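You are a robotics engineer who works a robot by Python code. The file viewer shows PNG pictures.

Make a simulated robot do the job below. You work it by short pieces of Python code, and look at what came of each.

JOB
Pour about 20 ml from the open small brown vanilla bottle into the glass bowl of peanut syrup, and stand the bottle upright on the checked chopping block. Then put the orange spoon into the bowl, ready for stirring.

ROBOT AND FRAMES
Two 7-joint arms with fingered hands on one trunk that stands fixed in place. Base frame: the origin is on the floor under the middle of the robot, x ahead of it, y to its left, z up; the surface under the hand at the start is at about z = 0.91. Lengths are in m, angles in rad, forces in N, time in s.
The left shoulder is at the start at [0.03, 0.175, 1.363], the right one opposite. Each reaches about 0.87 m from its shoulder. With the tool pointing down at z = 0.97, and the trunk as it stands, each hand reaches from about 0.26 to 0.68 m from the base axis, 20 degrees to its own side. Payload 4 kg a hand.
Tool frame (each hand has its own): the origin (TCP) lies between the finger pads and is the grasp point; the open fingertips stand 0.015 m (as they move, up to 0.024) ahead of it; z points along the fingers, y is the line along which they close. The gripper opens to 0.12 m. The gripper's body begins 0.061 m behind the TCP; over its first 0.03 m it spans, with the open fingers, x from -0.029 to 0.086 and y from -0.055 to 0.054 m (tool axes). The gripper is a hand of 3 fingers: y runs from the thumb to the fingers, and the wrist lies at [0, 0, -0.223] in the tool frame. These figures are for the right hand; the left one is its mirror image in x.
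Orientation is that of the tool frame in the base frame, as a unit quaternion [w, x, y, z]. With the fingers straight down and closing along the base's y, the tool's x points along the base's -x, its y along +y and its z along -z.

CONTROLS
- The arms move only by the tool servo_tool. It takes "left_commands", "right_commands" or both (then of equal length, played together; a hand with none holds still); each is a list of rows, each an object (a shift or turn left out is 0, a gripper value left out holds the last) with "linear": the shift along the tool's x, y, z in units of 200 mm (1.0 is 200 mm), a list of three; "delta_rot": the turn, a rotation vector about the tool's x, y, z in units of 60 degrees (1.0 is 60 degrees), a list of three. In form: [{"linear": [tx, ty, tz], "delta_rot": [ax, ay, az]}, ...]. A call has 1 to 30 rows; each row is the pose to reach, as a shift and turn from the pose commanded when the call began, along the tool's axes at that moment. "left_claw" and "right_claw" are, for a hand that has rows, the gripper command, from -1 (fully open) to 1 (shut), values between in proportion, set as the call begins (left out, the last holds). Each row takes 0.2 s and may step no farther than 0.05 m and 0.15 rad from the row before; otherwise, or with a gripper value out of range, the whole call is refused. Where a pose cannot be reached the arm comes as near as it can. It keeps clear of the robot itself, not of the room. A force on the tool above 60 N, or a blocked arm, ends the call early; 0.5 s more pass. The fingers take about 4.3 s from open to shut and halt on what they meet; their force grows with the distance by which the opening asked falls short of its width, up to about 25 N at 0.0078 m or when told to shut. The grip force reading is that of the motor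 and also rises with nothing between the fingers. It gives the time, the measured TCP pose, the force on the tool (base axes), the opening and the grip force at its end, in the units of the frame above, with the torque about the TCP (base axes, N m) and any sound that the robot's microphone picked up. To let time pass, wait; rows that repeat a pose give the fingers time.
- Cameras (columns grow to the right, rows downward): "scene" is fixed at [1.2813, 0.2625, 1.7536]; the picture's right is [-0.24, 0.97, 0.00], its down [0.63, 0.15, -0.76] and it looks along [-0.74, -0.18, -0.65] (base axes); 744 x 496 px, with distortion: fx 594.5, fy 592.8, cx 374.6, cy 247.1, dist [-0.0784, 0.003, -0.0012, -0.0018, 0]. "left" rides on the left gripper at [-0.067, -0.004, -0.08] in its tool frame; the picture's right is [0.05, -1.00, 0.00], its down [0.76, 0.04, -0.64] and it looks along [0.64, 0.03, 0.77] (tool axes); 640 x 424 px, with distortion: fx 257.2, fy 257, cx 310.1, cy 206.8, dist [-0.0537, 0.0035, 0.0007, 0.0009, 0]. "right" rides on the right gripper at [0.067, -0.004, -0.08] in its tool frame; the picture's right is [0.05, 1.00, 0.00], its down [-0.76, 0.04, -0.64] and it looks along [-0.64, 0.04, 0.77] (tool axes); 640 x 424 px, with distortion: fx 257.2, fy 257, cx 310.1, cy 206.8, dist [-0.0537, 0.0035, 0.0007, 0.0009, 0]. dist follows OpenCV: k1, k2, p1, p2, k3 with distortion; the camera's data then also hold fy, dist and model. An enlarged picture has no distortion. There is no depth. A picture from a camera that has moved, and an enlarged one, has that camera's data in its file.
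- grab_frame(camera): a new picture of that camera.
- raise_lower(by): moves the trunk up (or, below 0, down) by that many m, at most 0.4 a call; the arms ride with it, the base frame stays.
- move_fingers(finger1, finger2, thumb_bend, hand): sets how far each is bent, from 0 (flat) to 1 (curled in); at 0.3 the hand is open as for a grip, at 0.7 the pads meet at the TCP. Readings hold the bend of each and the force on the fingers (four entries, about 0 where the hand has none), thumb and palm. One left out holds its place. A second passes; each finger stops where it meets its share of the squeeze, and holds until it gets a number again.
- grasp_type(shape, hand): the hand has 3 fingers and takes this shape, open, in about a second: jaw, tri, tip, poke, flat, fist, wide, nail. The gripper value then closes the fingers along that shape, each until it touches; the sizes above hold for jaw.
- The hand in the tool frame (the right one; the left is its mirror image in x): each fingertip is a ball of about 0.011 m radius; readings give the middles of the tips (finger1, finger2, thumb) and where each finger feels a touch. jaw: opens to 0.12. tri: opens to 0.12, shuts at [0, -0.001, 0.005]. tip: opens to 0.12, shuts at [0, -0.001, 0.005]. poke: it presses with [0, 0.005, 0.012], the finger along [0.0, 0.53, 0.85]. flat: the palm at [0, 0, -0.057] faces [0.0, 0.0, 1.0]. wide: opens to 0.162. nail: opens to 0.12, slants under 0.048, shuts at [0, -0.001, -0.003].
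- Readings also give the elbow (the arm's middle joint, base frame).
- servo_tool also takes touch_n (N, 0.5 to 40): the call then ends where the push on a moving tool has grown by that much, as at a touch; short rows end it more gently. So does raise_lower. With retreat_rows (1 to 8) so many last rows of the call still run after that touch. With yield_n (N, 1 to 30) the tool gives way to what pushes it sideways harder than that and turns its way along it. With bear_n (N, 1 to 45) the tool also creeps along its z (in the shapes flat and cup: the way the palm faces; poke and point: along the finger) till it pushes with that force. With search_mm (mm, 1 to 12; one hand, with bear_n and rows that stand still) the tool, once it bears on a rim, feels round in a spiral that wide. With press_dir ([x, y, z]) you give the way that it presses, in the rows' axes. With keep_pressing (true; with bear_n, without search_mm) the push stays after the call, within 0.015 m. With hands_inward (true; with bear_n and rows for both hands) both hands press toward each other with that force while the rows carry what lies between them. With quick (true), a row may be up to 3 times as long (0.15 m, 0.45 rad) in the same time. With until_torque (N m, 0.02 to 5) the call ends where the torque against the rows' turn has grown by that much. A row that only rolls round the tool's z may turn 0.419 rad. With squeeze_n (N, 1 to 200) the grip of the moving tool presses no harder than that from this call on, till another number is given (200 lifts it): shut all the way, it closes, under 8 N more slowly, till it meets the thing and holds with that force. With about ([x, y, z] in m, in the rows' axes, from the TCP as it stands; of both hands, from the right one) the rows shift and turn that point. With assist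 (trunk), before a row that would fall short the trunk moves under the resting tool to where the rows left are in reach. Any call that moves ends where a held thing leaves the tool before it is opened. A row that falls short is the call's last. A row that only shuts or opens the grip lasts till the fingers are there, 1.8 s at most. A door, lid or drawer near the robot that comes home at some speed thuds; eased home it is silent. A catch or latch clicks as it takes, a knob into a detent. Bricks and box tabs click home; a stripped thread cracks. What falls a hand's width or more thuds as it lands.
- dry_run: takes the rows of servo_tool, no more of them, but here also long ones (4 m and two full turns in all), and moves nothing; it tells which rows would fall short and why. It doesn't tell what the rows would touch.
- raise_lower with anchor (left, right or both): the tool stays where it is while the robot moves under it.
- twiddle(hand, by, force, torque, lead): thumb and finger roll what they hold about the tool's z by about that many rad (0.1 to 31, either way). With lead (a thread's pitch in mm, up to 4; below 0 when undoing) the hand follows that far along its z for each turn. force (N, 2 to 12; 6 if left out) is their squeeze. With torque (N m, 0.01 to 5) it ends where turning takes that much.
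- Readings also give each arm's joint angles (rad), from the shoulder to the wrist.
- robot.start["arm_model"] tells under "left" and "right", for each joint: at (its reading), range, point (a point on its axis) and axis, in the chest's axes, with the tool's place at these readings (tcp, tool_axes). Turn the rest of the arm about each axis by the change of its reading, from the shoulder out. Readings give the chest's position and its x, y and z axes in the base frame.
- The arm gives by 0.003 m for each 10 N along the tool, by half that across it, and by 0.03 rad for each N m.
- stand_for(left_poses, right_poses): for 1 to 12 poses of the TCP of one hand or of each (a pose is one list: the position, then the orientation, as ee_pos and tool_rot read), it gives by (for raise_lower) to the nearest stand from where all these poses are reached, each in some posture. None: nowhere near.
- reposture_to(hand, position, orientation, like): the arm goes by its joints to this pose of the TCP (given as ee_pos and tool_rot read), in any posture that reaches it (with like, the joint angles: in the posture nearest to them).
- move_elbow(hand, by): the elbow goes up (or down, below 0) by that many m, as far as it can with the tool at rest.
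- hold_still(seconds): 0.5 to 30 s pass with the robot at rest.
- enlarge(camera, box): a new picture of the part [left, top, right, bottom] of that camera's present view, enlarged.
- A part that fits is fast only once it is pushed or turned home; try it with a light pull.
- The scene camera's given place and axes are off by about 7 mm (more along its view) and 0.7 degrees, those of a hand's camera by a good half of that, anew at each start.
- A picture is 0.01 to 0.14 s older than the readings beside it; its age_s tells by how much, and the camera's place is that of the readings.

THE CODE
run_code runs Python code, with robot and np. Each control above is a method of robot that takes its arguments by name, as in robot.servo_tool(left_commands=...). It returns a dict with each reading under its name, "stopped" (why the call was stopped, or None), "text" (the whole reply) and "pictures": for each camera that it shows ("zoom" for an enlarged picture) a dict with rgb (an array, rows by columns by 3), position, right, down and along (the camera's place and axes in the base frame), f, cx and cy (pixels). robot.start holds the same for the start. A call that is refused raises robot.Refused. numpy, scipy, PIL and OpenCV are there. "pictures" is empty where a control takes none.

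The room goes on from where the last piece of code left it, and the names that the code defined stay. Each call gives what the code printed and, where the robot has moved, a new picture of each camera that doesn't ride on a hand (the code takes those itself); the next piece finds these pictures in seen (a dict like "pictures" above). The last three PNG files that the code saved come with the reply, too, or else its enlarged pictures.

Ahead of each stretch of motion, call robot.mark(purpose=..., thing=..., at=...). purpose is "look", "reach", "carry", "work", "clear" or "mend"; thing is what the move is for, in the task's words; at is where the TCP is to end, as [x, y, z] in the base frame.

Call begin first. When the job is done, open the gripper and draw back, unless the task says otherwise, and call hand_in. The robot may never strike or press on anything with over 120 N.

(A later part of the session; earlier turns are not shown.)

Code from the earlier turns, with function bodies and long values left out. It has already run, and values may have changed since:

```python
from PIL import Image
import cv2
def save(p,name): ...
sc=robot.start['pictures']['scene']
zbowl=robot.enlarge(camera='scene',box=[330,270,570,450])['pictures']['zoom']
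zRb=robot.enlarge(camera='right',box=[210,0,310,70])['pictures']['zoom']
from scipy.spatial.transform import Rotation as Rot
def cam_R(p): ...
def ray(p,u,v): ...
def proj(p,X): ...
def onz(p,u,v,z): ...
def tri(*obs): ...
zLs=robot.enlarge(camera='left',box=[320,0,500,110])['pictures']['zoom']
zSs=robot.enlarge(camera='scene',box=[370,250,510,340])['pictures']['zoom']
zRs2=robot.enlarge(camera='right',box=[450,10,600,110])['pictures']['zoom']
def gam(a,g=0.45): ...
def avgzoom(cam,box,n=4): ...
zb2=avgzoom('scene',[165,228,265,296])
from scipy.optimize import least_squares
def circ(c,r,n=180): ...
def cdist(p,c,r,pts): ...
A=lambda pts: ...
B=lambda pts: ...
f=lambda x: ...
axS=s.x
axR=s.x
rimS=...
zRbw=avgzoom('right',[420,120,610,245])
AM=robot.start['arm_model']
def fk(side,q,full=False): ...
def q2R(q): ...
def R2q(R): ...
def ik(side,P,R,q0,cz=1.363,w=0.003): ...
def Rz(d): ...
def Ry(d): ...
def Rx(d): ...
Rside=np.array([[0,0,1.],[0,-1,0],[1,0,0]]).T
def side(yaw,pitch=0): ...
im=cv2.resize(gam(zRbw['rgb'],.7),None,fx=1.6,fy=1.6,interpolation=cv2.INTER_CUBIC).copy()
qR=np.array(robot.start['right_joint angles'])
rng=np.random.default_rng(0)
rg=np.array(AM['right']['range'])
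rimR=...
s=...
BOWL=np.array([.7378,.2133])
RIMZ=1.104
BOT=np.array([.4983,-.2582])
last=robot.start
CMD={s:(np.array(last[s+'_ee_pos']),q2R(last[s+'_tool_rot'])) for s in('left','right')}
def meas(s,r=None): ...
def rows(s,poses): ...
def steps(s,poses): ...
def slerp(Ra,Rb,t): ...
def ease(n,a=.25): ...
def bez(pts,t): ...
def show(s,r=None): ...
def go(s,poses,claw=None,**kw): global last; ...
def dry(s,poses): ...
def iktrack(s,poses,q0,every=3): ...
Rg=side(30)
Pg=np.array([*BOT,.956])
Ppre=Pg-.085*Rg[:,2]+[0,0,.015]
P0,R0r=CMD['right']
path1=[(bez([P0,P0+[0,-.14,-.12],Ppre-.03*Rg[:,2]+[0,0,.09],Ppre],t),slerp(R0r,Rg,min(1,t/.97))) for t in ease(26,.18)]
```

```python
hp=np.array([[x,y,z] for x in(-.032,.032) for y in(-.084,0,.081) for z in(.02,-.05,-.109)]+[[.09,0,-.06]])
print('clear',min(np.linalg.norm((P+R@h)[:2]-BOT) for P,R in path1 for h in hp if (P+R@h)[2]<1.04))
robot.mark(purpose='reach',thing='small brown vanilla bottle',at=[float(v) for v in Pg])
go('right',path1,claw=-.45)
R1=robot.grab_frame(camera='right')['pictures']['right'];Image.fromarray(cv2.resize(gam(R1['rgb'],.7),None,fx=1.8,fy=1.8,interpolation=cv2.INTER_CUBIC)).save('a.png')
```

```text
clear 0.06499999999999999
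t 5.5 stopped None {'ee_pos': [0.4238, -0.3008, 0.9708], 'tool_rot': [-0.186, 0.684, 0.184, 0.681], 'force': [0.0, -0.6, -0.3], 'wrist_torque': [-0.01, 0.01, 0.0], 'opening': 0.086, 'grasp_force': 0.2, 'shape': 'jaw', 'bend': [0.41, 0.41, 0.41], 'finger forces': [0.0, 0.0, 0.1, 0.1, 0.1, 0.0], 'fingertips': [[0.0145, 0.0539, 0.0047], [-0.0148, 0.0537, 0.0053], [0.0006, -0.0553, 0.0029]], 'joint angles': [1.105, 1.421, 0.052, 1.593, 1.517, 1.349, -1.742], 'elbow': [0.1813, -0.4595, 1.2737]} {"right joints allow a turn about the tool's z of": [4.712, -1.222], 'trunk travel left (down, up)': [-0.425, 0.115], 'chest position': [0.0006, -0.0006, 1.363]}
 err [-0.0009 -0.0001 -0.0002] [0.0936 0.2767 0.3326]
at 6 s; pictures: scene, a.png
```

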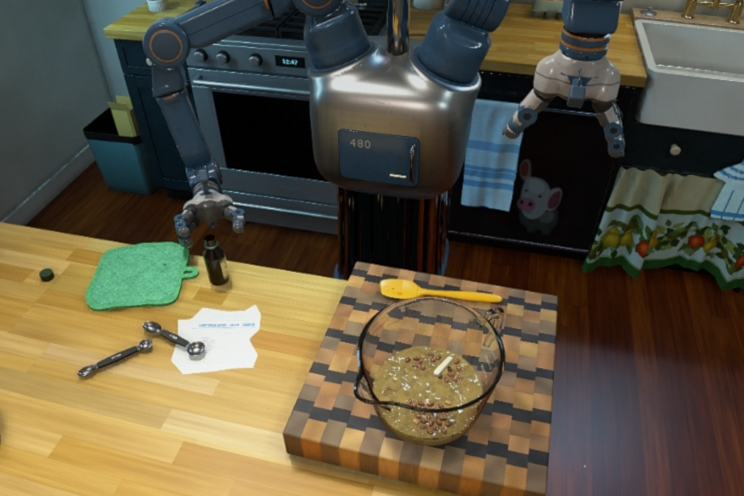

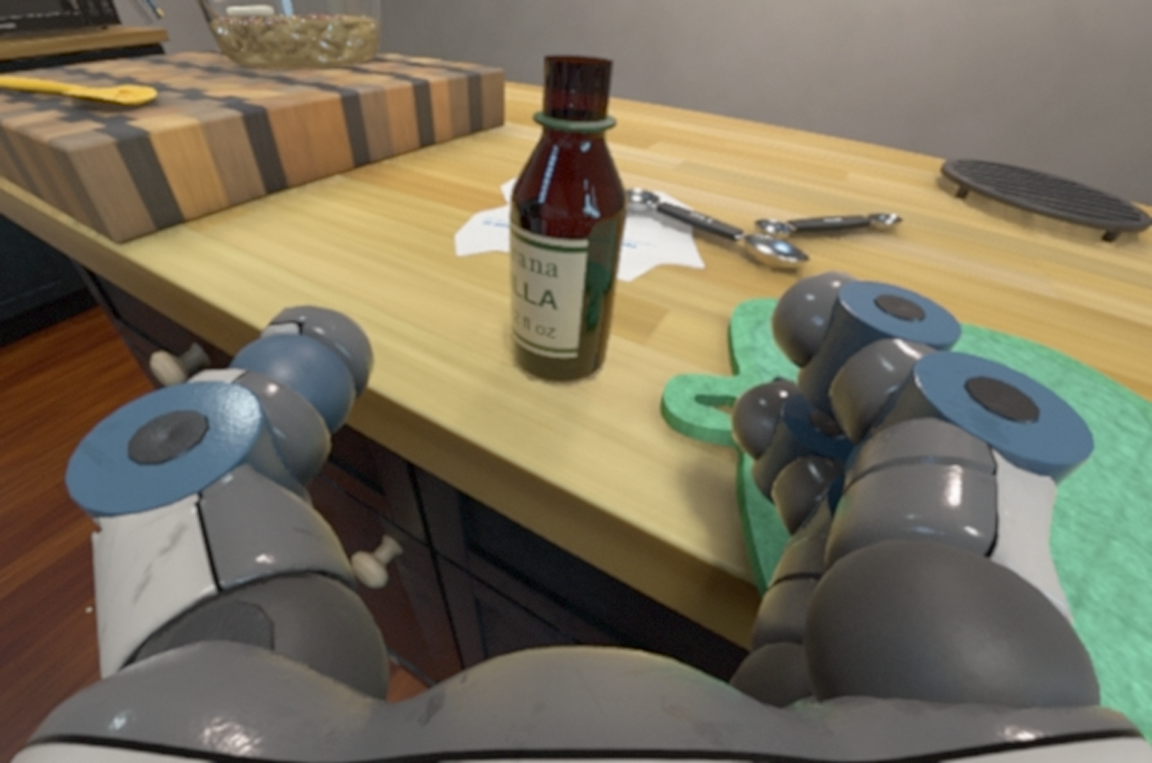

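```python
z1=avgzoom('right',[165,20,465,220],6)
print({k:v for k,v in z1.items() if k!='rgb'})
im=cv2.resize(gam(z1['rgb'],.5)[:,200:440],None,fx=2.6,fy=2.6,interpolation=cv2.INTER_CUBIC).copy()
im0=im.copy()
for z,r in [(.909,.0206),(.955,.0208),(.977,.0208),(.999,.011),(1.02,.0105)]:
    uv=(proj(z1,circ([*BOT,z],r))-[200,0]+.5)*2.6-.5
    cv2.polylines(im,[uv.round().astype(np.int32)],True,(0,255,255),1)
Image.fromarray(np.hstack([im0,im])).save('a.png')
z1s=avgzoom('right',[0,0,230,100],2);Image.fromarray(cv2.resize(gam(z1s['rgb'],.8),None,fx=1.8,fy=1.8,interpolation=cv2.INTER_CUBIC)).save('b.png')
```

```text
{'position': array([ 0.3524, -0.3384,  1.0381]), 'right': array([ 0.5029, -0.8628,  0.0524]), 'down': array([-0.537 , -0.3593, -0.7632]), 'along': array([ 0.6772,  0.3556, -0.6441]), 'f': 516.9, 'cx': 310.0, 'cy': 395.4, 'age_s': 0.04}
at 6 s; pictures: a.png, b.png
```

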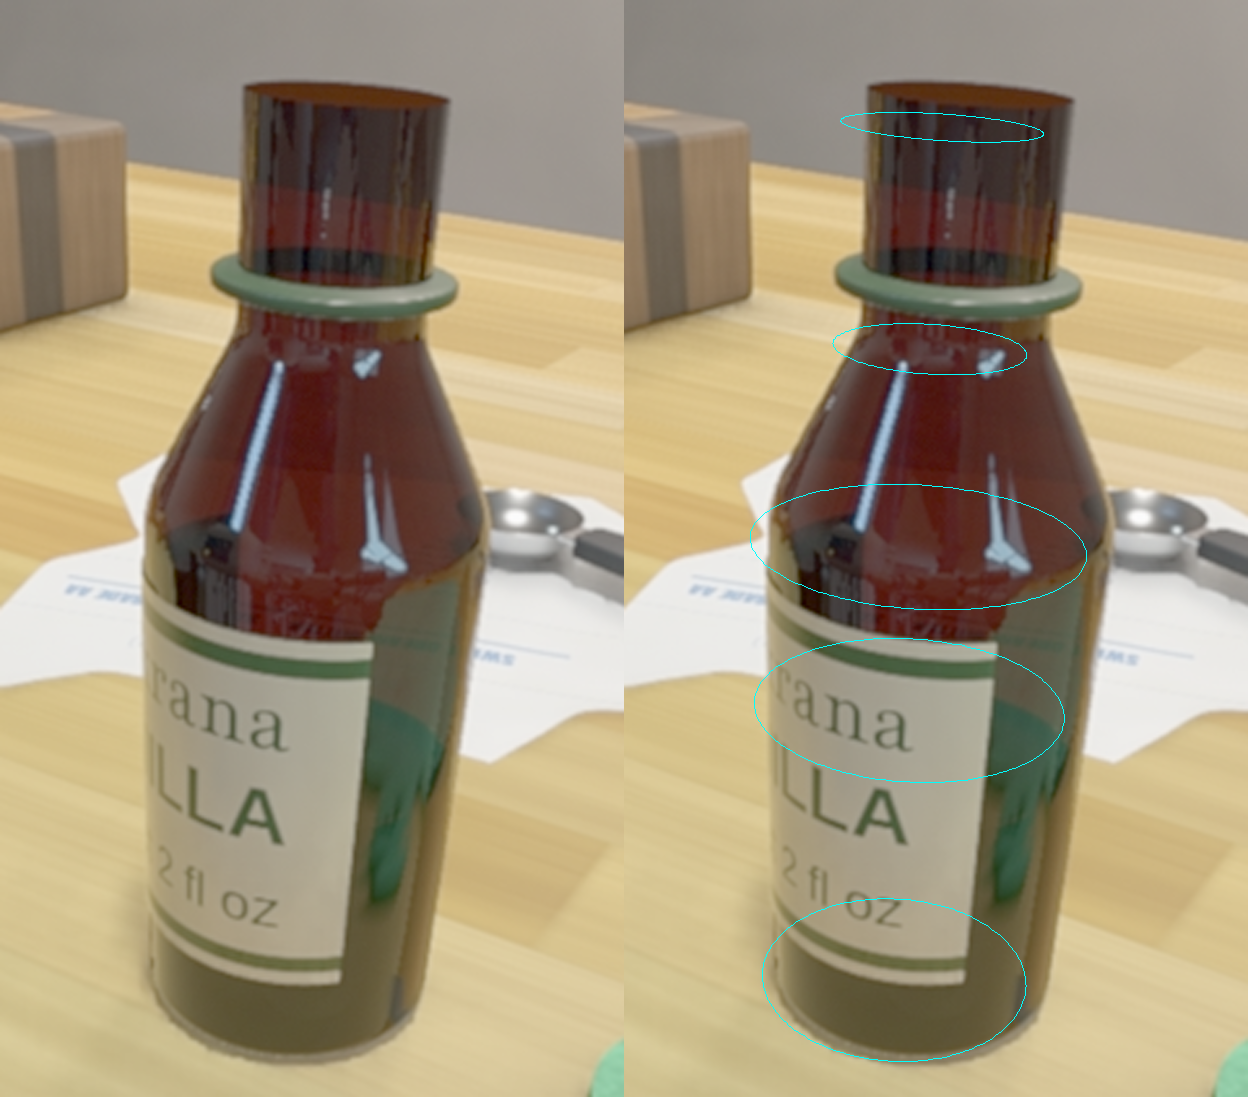

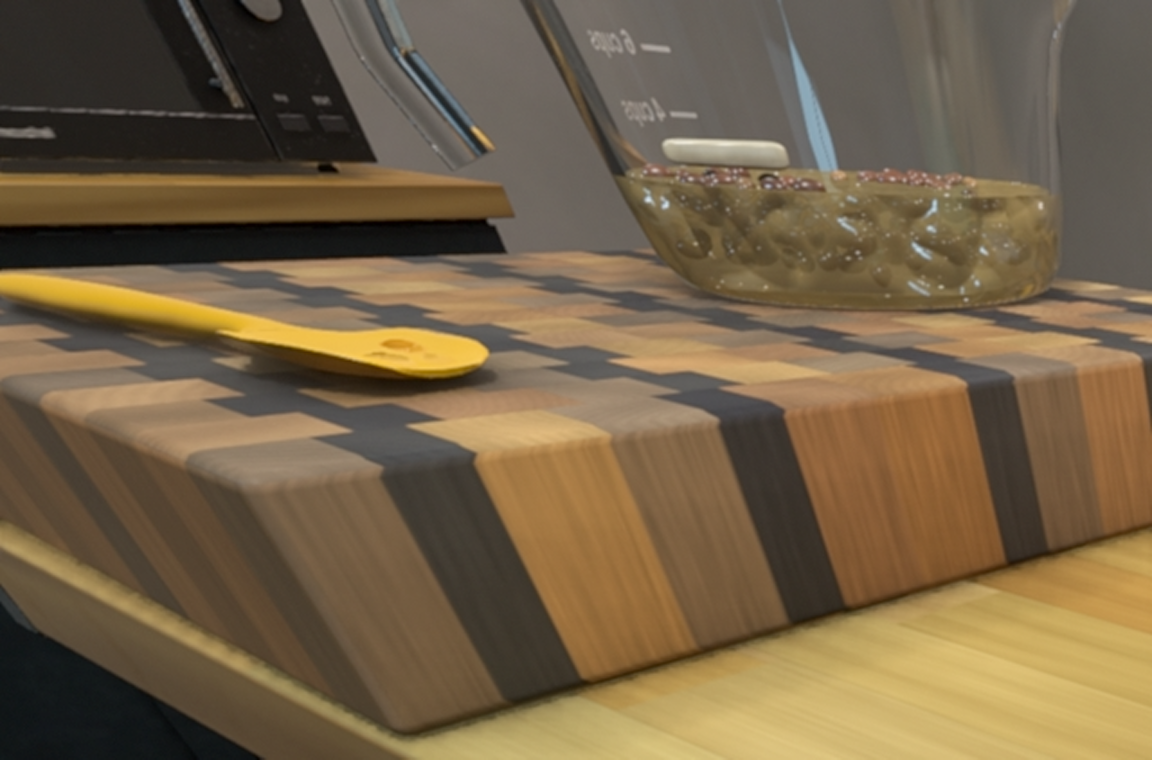

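```python
P,R=meas('right');T1=(P,R)
tips=np.array(last['right_fingertips'])@R.T+P
im=cv2.resize(gam(R1['rgb'],.7),None,fx=2,fy=2,interpolation=cv2.INTER_CUBIC).copy()
def ball(p,c,r=.011):
    v=c-p['position'];d=np.linalg.norm(v);v/=d;a=np.cross(v,[0.1,.2,1]);a/=np.linalg.norm(a);b=np.cross(v,a)
    t=np.linspace(0,2*np.pi,60);rr=r*d/np.sqrt(d*d-r*r)
    return proj(p,c+rr*(np.outer(np.cos(t),a)+np.outer(np.sin(t),b)))
for c in tips:cv2.polylines(im,[((ball(R1,c)+.5)*2-.5).round().astype(np.int32)],True,(0,255,255),1)
Image.fromarray(im).save('a.png')
zs1=avgzoom('scene',[135,190,285,295],2)
im=cv2.resize(gam(zs1['rgb'],.7),None,fx=1.6,fy=1.6,interpolation=cv2.INTER_CUBIC).copy()
for c in tips:cv2.polylines(im,[((ball(zs1,c)+.5)*1.6-.5).round().astype(np.int32)],True,(0,255,255),1)
Image.fromarray(im).save('b.png')
```

```text
at 6 s; pictures: a.png, b.png
```

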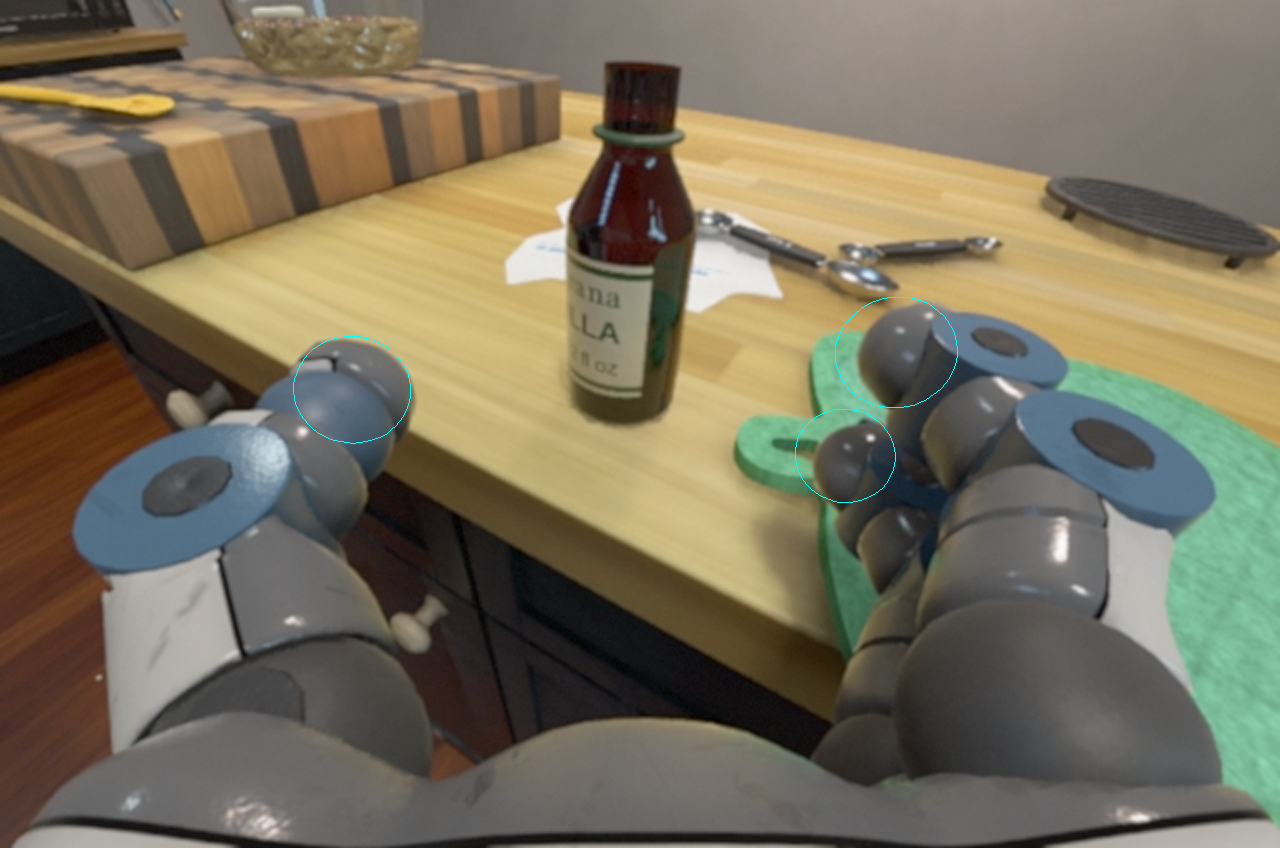

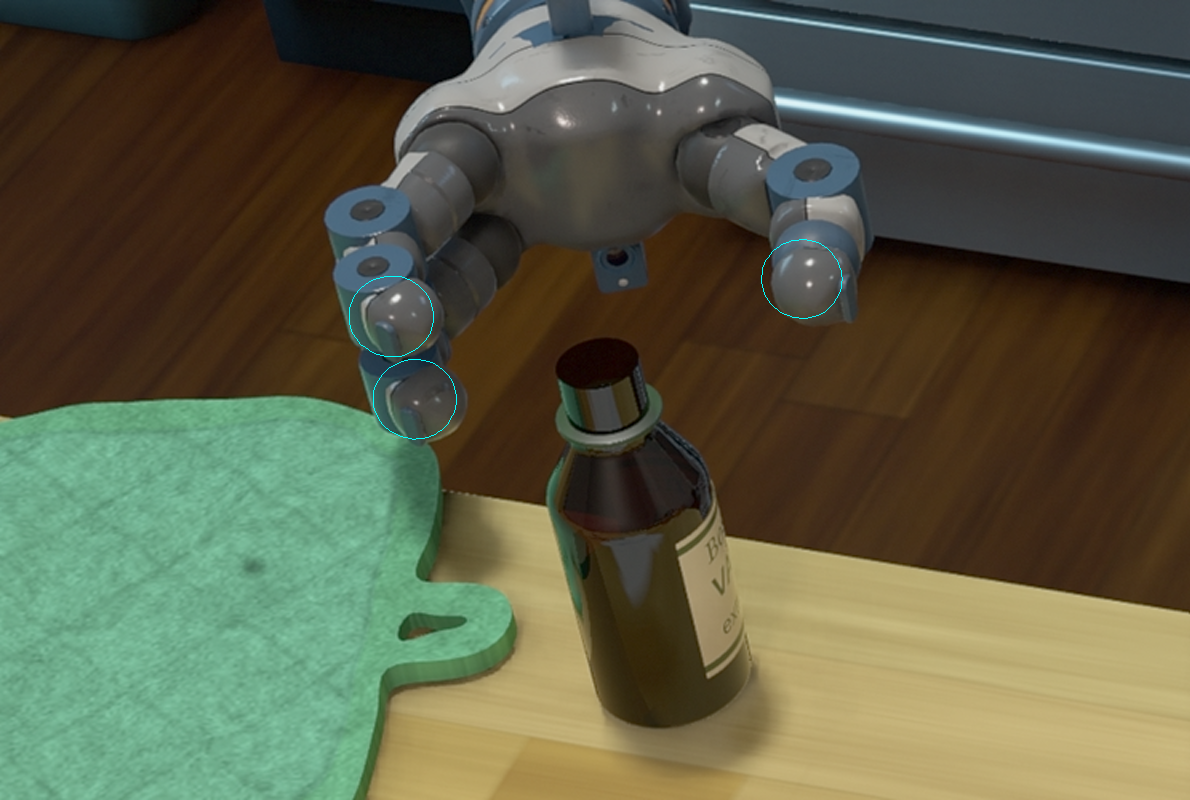

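```python
zs2=avgzoom('scene',[135,150,285,250],2)
im=cv2.resize(gam(zs2['rgb'],.6),None,fx=1.6,fy=1.6,interpolation=cv2.INTER_CUBIC).copy()
for h,col in(([.067,-.004,-.08],(0,255,255)),([-.067,-.004,-.08],(255,0,0)),([-.029,0,-.061],(0,255,0)),([-.029,0,-.091],(0,255,0)),([0,0,-.223],(255,255,0))):
    uv=proj(zs2,P+R@np.array(h))[0]*1.6;cv2.circle(im,tuple(int(v) for v in uv),6,col,2)
Image.fromarray(im).save('a.png')
Image.fromarray(cv2.resize(gam(sc['rgb'],.7)[0:100,140:290],None,fx=6,fy=6,interpolation=cv2.INTER_CUBIC)).save('b.png')
o,r_=ray(zs1,618/1.6,262/1.6);ot,rt=R.T@(o-P),R.T@r_
for y in(-.008,-.004,0,.004):print(ot+rt*(y-ot[1])/rt[1])
```

```text
[ 0.0207 -0.008   0.0072]
[-0.0428 -0.004  -0.0771]
[-0.1064 -0.     -0.1614]
[-0.17    0.004  -0.2457]
at 6 s; pictures: a.png, b.png
```

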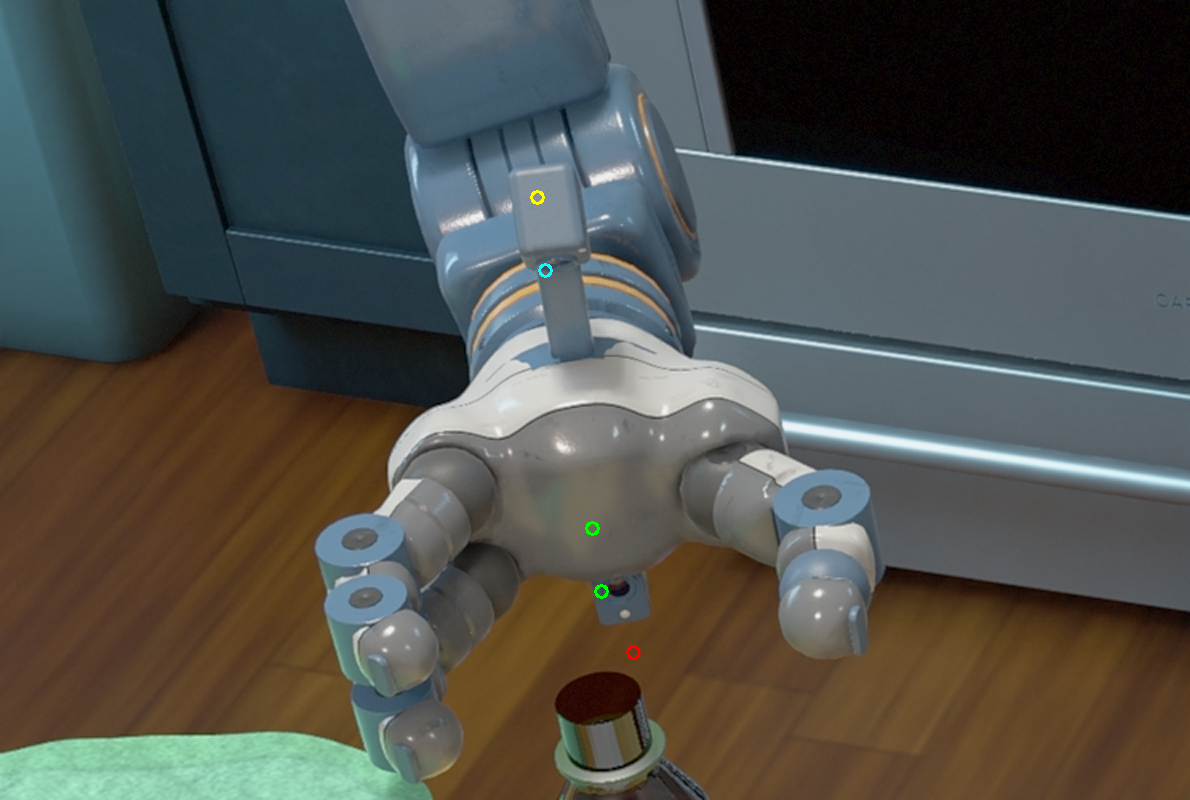

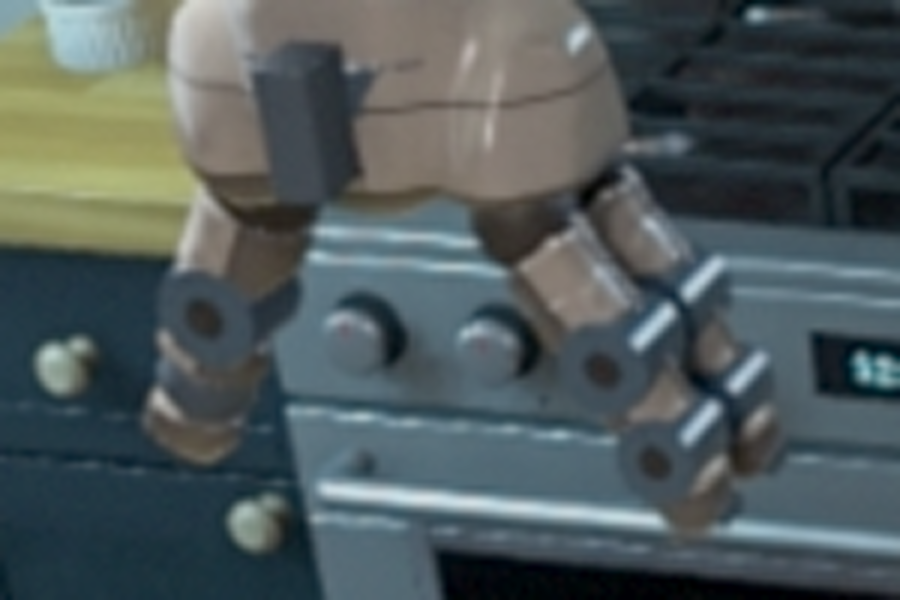

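```python
def intool(p,P,R):
    q=dict(p);q['position']=R.T@(p['position']-P)
    for k in('right','down','along'):q[k]=R.T@p[k]
    return q
s0=intool(sc,*meas('right',robot.start));s2=intool(zs2,*T1)
print(tri((s0,140+298/6-.42,204/6-.42),(s2,625/1.6,622/1.6)))
for uv in((298,204),(280,70),(310,42)):
    o,r_=ray(s0,140+uv[0]/6-.42,uv[1]/6-.42);print([ (o+r_*(y-o[1])/r_[1]) for y in(0,.002)])
```

```text
(array([-0.0497, -0.0031, -0.0735]), [0.0011212528231090192, 0.0011212528231090515])
[array([-0.0528,  0.    , -0.0755]), array([-0.0561,  0.002 , -0.0769])]
[array([-0.0496,  0.    , -0.1052]), array([-0.0529,  0.002 , -0.1064])]
[array([-0.0347,  0.    , -0.1066]), array([-0.0381,  0.002 , -0.1078])]
at 6 s; pictures: none, as the robot has not moved
```

```python
BOT=np.array([.4988,-.259])
Rg=side(30,10);Pg=np.array([*BOT,.957])
Pa,Ra=CMD['right']
p=[(bez([Pa,Pg-.04*Rg[:,2],Pg],t),slerp(Ra,Rg,min(1,t/.7))) for t in ease(8,.3)]
robot.mark(purpose='reach',thing='small brown vanilla bottle',at=[float(v) for v in Pg])
go('right',p)
def look(boxS,hand='right',g=.7):
    a=robot.grab_frame(camera=hand)['pictures'][hand];Image.fromarray(cv2.resize(gam(a['rgb'],g),None,fx=1.6,fy=1.6,interpolation=cv2.INTER_CUBIC)).save('a.png')
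    b=robot.enlarge(camera='scene',box=boxS)['pictures']['zoom'];Image.fromarray(cv2.resize(gam(b['rgb'],g),None,fx=1.6,fy=1.6,interpolation=cv2.INTER_CUBIC)).save('b.png')
    return a,b
R2,S2=look([135,195,285,300])
```

```text
t 7.5 stopped None {'ee_pos': [0.4957, -0.2584, 0.9588], 'tool_rot': [-0.167, 0.741, 0.199, 0.62], 'force': [-0.1, -0.4, 0.4], 'wrist_torque': [-0.04, 0.0, 0.0], 'opening': 0.086, 'grasp_force': 0.1, 'shape': 'jaw', 'bend': [0.41, 0.41, 0.41], 'finger forces': [0.0, 0.1, 0.0, 0.1, 0.0, 0.0], 'fingertips': [[0.0145, 0.0539, 0.0047], [-0.0148, 0.0537, 0.0053], [0.0006, -0.0553, 0.0029]], 'joint angles': [0.941, 1.403, 0.126, 1.599, 1.717, 1.082, -1.763], 'elbow': [0.2291, -0.4326, 1.2903]} {"right joints allow a turn about the tool's z of": [4.712, -1.222], 'trunk travel left (down, up)': [-0.425, 0.115], 'chest position': [0.0007, -0.0006, 1.363]}
 err [-0.0031  0.0006  0.0018] [-0.0386  0.1507  0.1001]
at 8 s; pictures: scene, a.png, b.png
```

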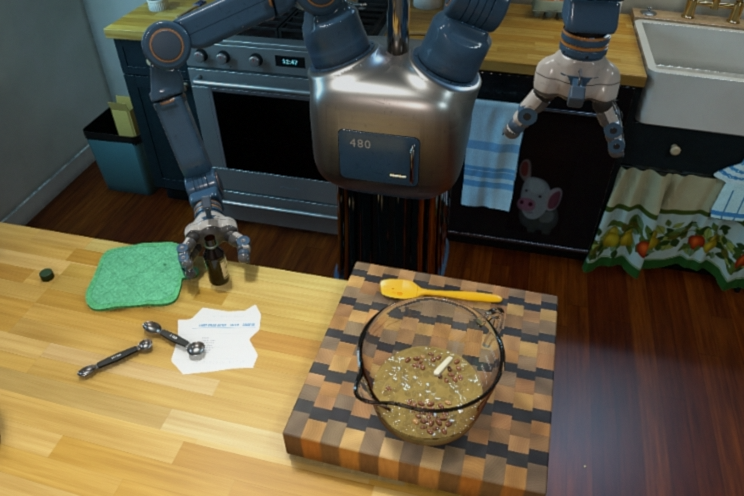

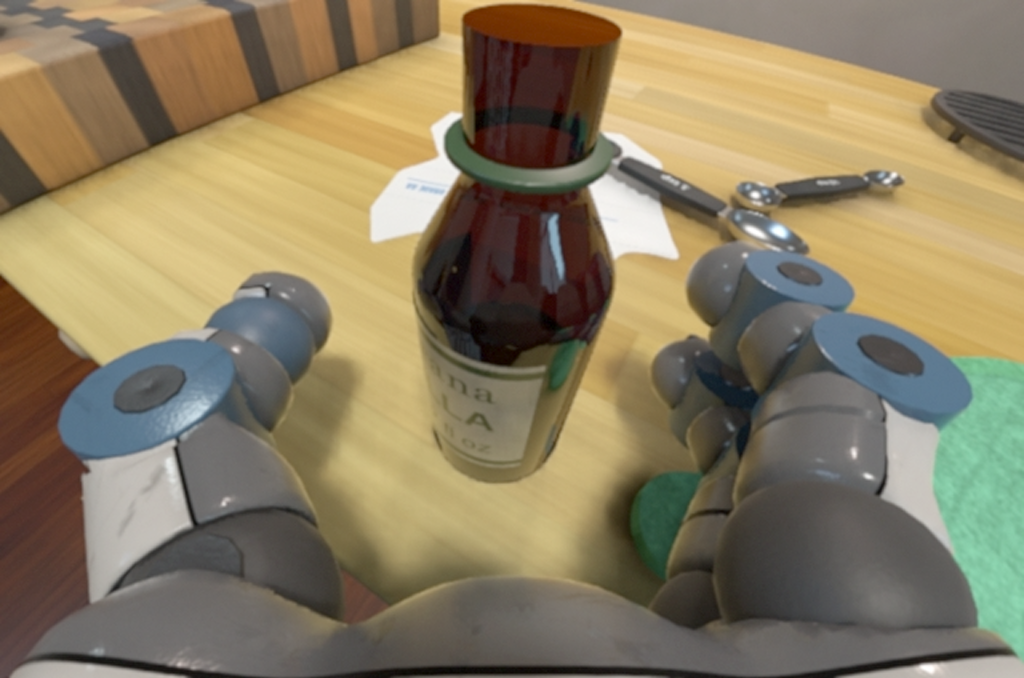

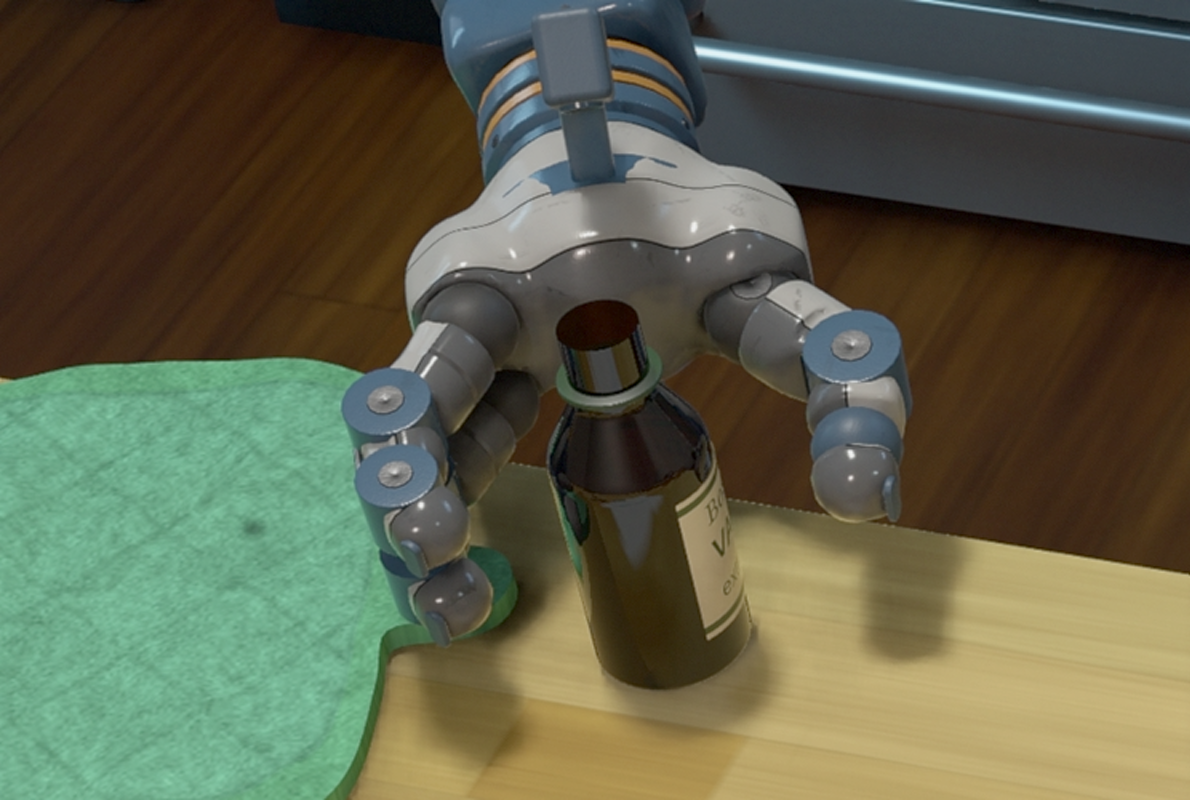

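```python
T2=meas('right')
m2=(np.array([(462,18),(490,7),(530,4),(580,10),(612,21),(621,32),(600,44),(560,46),(510,41),(475,31)])+.5)/1.6-.5
b2=(np.array([(434,440),(452,468),(490,483),(530,475),(553,452)])+.5)/1.6-.5
s=least_squares(lambda x:cdist(R2,x,.0105,m2),[.499,-.259,1.021],diff_step=1e-4);print(s.x,s.fun.round(1), T2[1].T@(s.x-T2[0]))
s=least_squares(lambda x:cdist(R2,[x[0],x[1],.9115],.0206,b2),[.499,-.259],diff_step=1e-4);print(s.x,s.fun.round(1))
print('axis in tool',T2[1].T@(np.array([*BOT,T2[0][2]])-T2[0]))
```

```text
[ 0.497  -0.2622  1.0229] [-0.1  1.  -0.  -0.5 -0.6  0.3  0.2  0.2 -0.2 -0.3] [ 0.063   0.0039 -0.0121]
[ 0.4961 -0.2623] [-0.7 -0.2  0.7  0.1 -0.9]
axis in tool [0.0004 0.0021 0.0023]
at 8 s; pictures: none, as the robot has not moved
```

```python
CMD['right']=meas('right');P,R=CMD['right']
Pt=P+R@np.array([0,.0022,.001])+[0,0,-.001]
go('right',[(Pt,R)]*9,claw=1,squeeze_n=18)
R3,S3=look([135,195,285,300])
```

```text
t 9.8 stopped None {'ee_pos': [0.4987, -0.2608, 0.956], 'tool_rot': [-0.167, 0.741, 0.199, 0.62], 'force': [0.3, 0.0, 0.4], 'mean force': [0.17, 0.0, 0.21], 'wrist_torque': [0.01, 0.03, 0.05], 'opening': 0.0384, 'grasp_force': 15.8, 'shape': 'jaw', 'bend': [0.58, 0.57, 0.57], 'finger forces': [0.6, 0.3, 0.1, 0.0, 0.8, 0.0], 'fingertips': [[0.015, 0.0267, 0.0049], [-0.0141, 0.0288, 0.0051], [-0.0002, -0.0333, 0.0036]], 'touch': [[0.0154, 0.0186, 0.0046], None, [0.0004, -0.0219, 0.0033]], 'joint angles': [0.939, 1.408, 0.124, 1.585, 1.714, 1.082, -1.754], 'elbow': [0.2291, -0.4325, 1.2892]} {"right joints allow a turn about the tool's z of": [4.712, -1.222], 'trunk travel left (down, up)': [-0.425, 0.115], 'chest position': [0.0008, -0.0008, 1.363]}
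 err [ 0.001  -0.001  -0.0016] [0. 0. 0.]
at 10 s; pictures: scene, a.png, b.png
```

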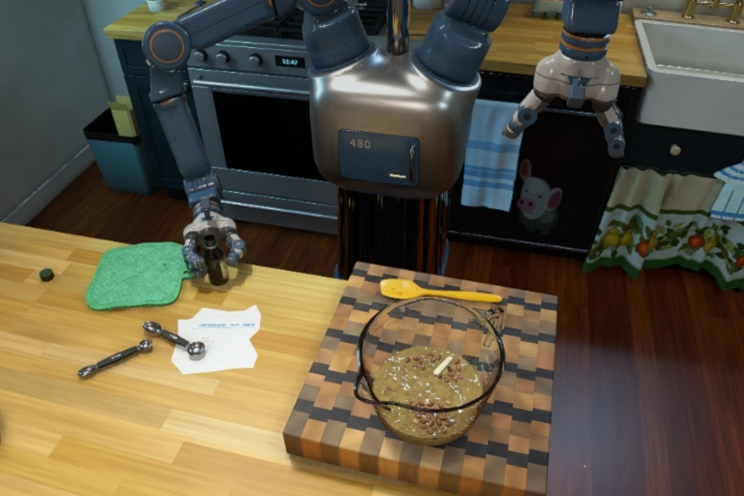

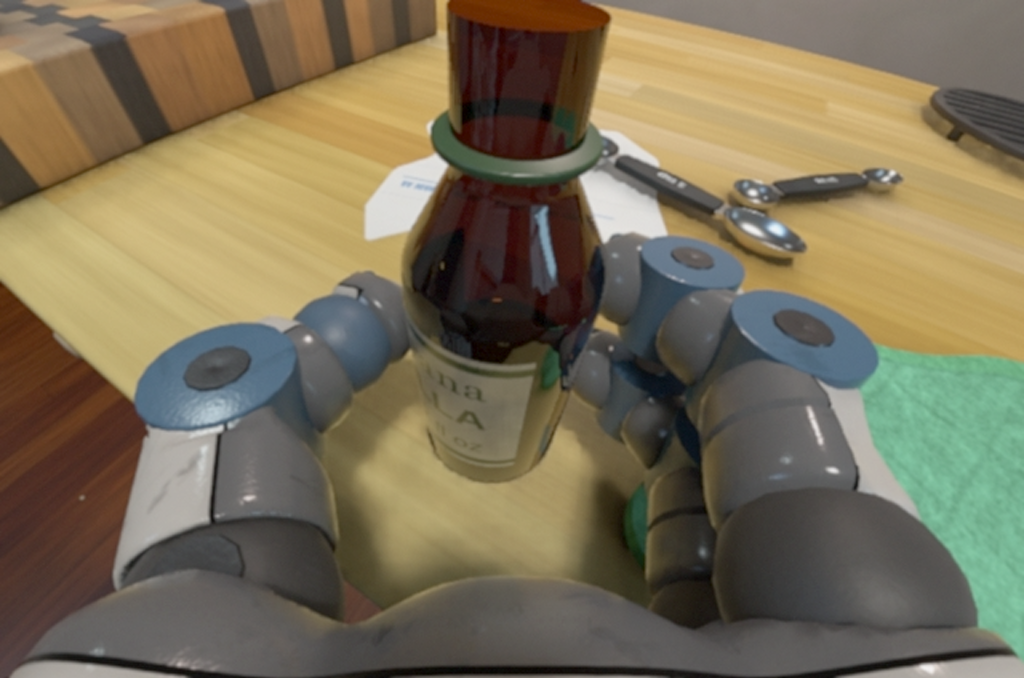

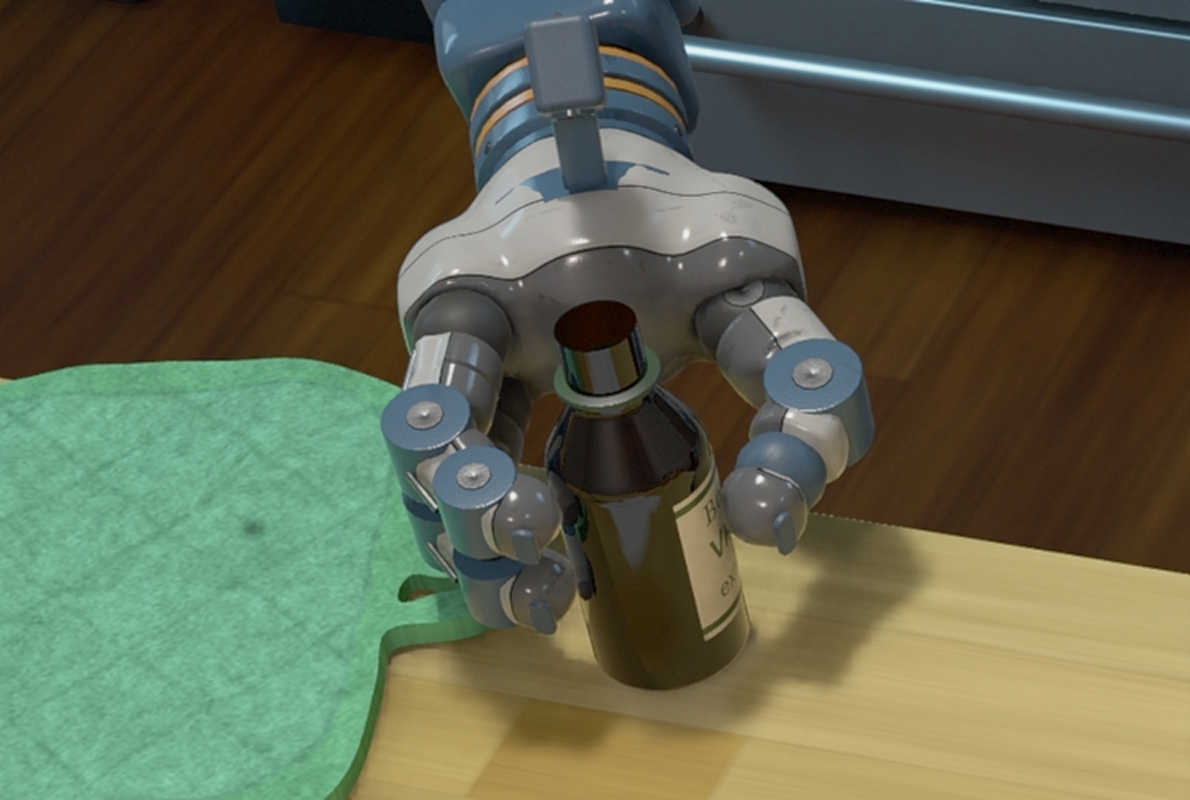

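```python
last=robot.hold_still(seconds=0.6);show('right');print(last['text'])
```

```text
t 10.4 stopped None {'ee_pos': [0.4987, -0.2604, 0.956], 'tool_rot': [-0.167, 0.741, 0.199, 0.62], 'force': [0.3, 0.5, 0.0], 'mean force': [0.09, 0.15, 0.31], 'wrist_torque': [0.02, 0.01, 0.03], 'opening': 0.0377, 'grasp_force': 17.6, 'shape': 'jaw', 'bend': [0.58, 0.58, 0.58], 'finger forces': [7.9, 7.9, 0.1, 0.1, 16.1, 0.0], 'fingertips': [[0.0145, 0.0287, 0.0034], [-0.0146, 0.0288, 0.0046], [-0.0005, -0.0291, 0.002]], 'touch': [[0.0149, 0.0196, 0.0029], [-0.0148, 0.0206, 0.0027], [-0.0001, -0.0207, 0.0019]], 'joint angles': [0.939, 1.408, 0.124, 1.585, 1.714, 1.082, -1.754], 'elbow': [0.2291, -0.4325, 1.2892]} {'trunk travel left (down, up)': [-0.425, 0.115], 'chest position': [0.0007, -0.0006, 1.363]}
 err [ 0.001  -0.0006 -0.0016] [0. 0. 0.]
time_s: 10.4
left_ee_pos: [0.5118, 0.3486, 1.3356]
left_tool_rot: [0.0, 0.0, 1.0, 0.001]
left_force: [-0.1, -0.4, -0.8]
left_mean force: [0.22, -0.13, 0.34]
left_wrist_torque: [0.0, 0.0, 0.0]
left_opening: 0.12
left_grasp_force: 0.0
left_shape: jaw
left_bend: [0.3, 0.3, 0.3]
left_finger forces: [0.1, 0.1, 0.0, 0.0, 0.0, 0.0]
left_fingertips: [[-0.0161, 0.0707, 0.0051], [0.0147, 0.0714, 0.0052], [0.0007, -0.0728, 0.0029]]
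left_joint angles: [0.175, 0.476, -0.035, 1.33, -0.342, 1.279, 1.457]
left_elbow: [0.2106, 0.3019, 1.6121]
right_ee_pos: [0.4987, -0.2604, 0.956]
right_tool_rot: [-0.167, 0.741, 0.199, 0.62]
right_force: [0.3, 0.5, 0.0]
right_mean force: [0.09, 0.15, 0.31]
right_wrist_torque: [0.02, 0.01, 0.03]
right_opening: 0.0377
right_grasp_force: 17.6
right_shape: jaw
right_bend: [0.58, 0.58, 0.58]
right_finger forces: [7.9, 7.9, 0.1, 0.1, 16.1, 0.0]
right_fingertips: [[0.0145, 0.0287, 0.0034], [-0.0146, 0.0288, 0.0046], [-0.0005, -0.0291, 0.002]]
right_touch: [[0.0149, 0.0196, 0.0029], [-0.0148, 0.0206, 0.0027], [-0.0001, -0.0207, 0.0019]]
right_joint angles: [0.939, 1.408, 0.124, 1.585, 1.714, 1.082, -1.754]
right_elbow: [0.2291, -0.4325, 1.2892]
trunk travel left (down, up): [-0.425, 0.115]
chest position: [0.0007, -0.0006, 1.363]
chest axes: [[1.0, 0.0, -0.0004], [0.0, 1.0, 0.0], [0.0004, 0.0, 1.0]]
at 10 s; pictures: scene
```

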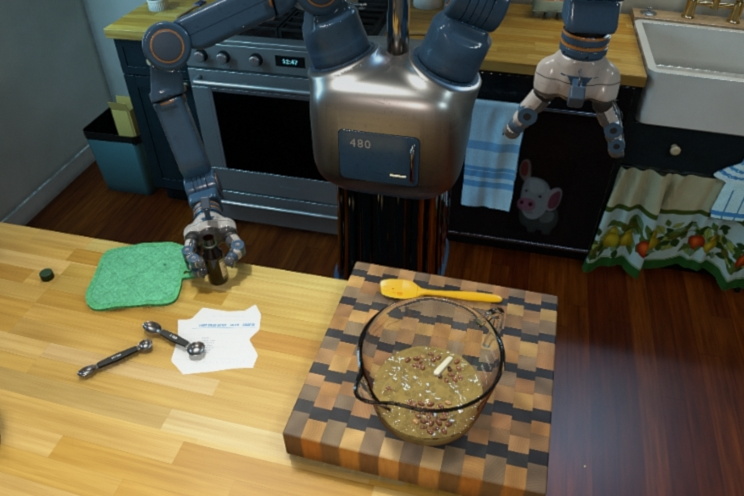

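```python
T3=meas('right')
z3=avgzoom('right',[90,0,550,305],8)
S3=avgzoom('scene',[165,228,265,296],3)
im=cv2.resize(gam(z3['rgb'],.45)[:,200:440],None,fx=2.6,fy=2.6,interpolation=cv2.INTER_CUBIC).copy()
im0=im.copy()
for z,r in [(.9115,.0206),(.94,.019),(.95,.019),(.96,.019),(1.0229,.0105)]:
    uv=(proj(z3,circ([.4966,-.2622,z],r))-[200,0]+.5)*2.6-.5
    cv2.polylines(im,[uv.round().astype(np.int32)],True,(0,255,255),1)
Image.fromarray(np.hstack([im0,im])).save('a.png')
im=cv2.resize(gam(S3['rgb'],0.5)[20:480,220:540],None,fx=2.2,fy=2.2,interpolation=cv2.INTER_CUBIC).copy()
for z,r in [(.9091,.0206),(1.02,.0105)]:
    uv=(proj(zb2,circ([axS[0],axS[1],z],r))-[220,20]+.5)*2.2-.5
    cv2.polylines(im,[uv.round().astype(np.int32)],True,(0,255,255),1)
Image.fromarray(im).save('b.png')
liq=B([(188,405),(198,465),(220,530),(255,585),(295,625),(330,648)])
for r in(.017,.018,.019,.02):
    s=least_squares(lambda x:cdist(zRb,[axR[0],axR[1],x[0]],r,liq),[.955],diff_step=1e-4);print(r,s.x,s.fun.round(1),np.pi*r*r*(s.x[0]-.912)*1e6)
```

```text
0.017 [0.9603] [-0.1  0.4 -0.  -0.1 -0.1 -0. ] 43.86007056996948
0.018 [0.9557] [ 0.2  0.3 -0.3 -0.3 -0.1  0.3] 44.45599547793495
0.019 [0.9511] [ 0.4  0.2 -0.5 -0.5 -0.1  0.5] 44.31388694421677
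0.02 [0.9465] [ 0.6  0.2 -0.7 -0.7 -0.1  0.7] 43.35196085284023
at 10 s; pictures: a.png, b.png
```

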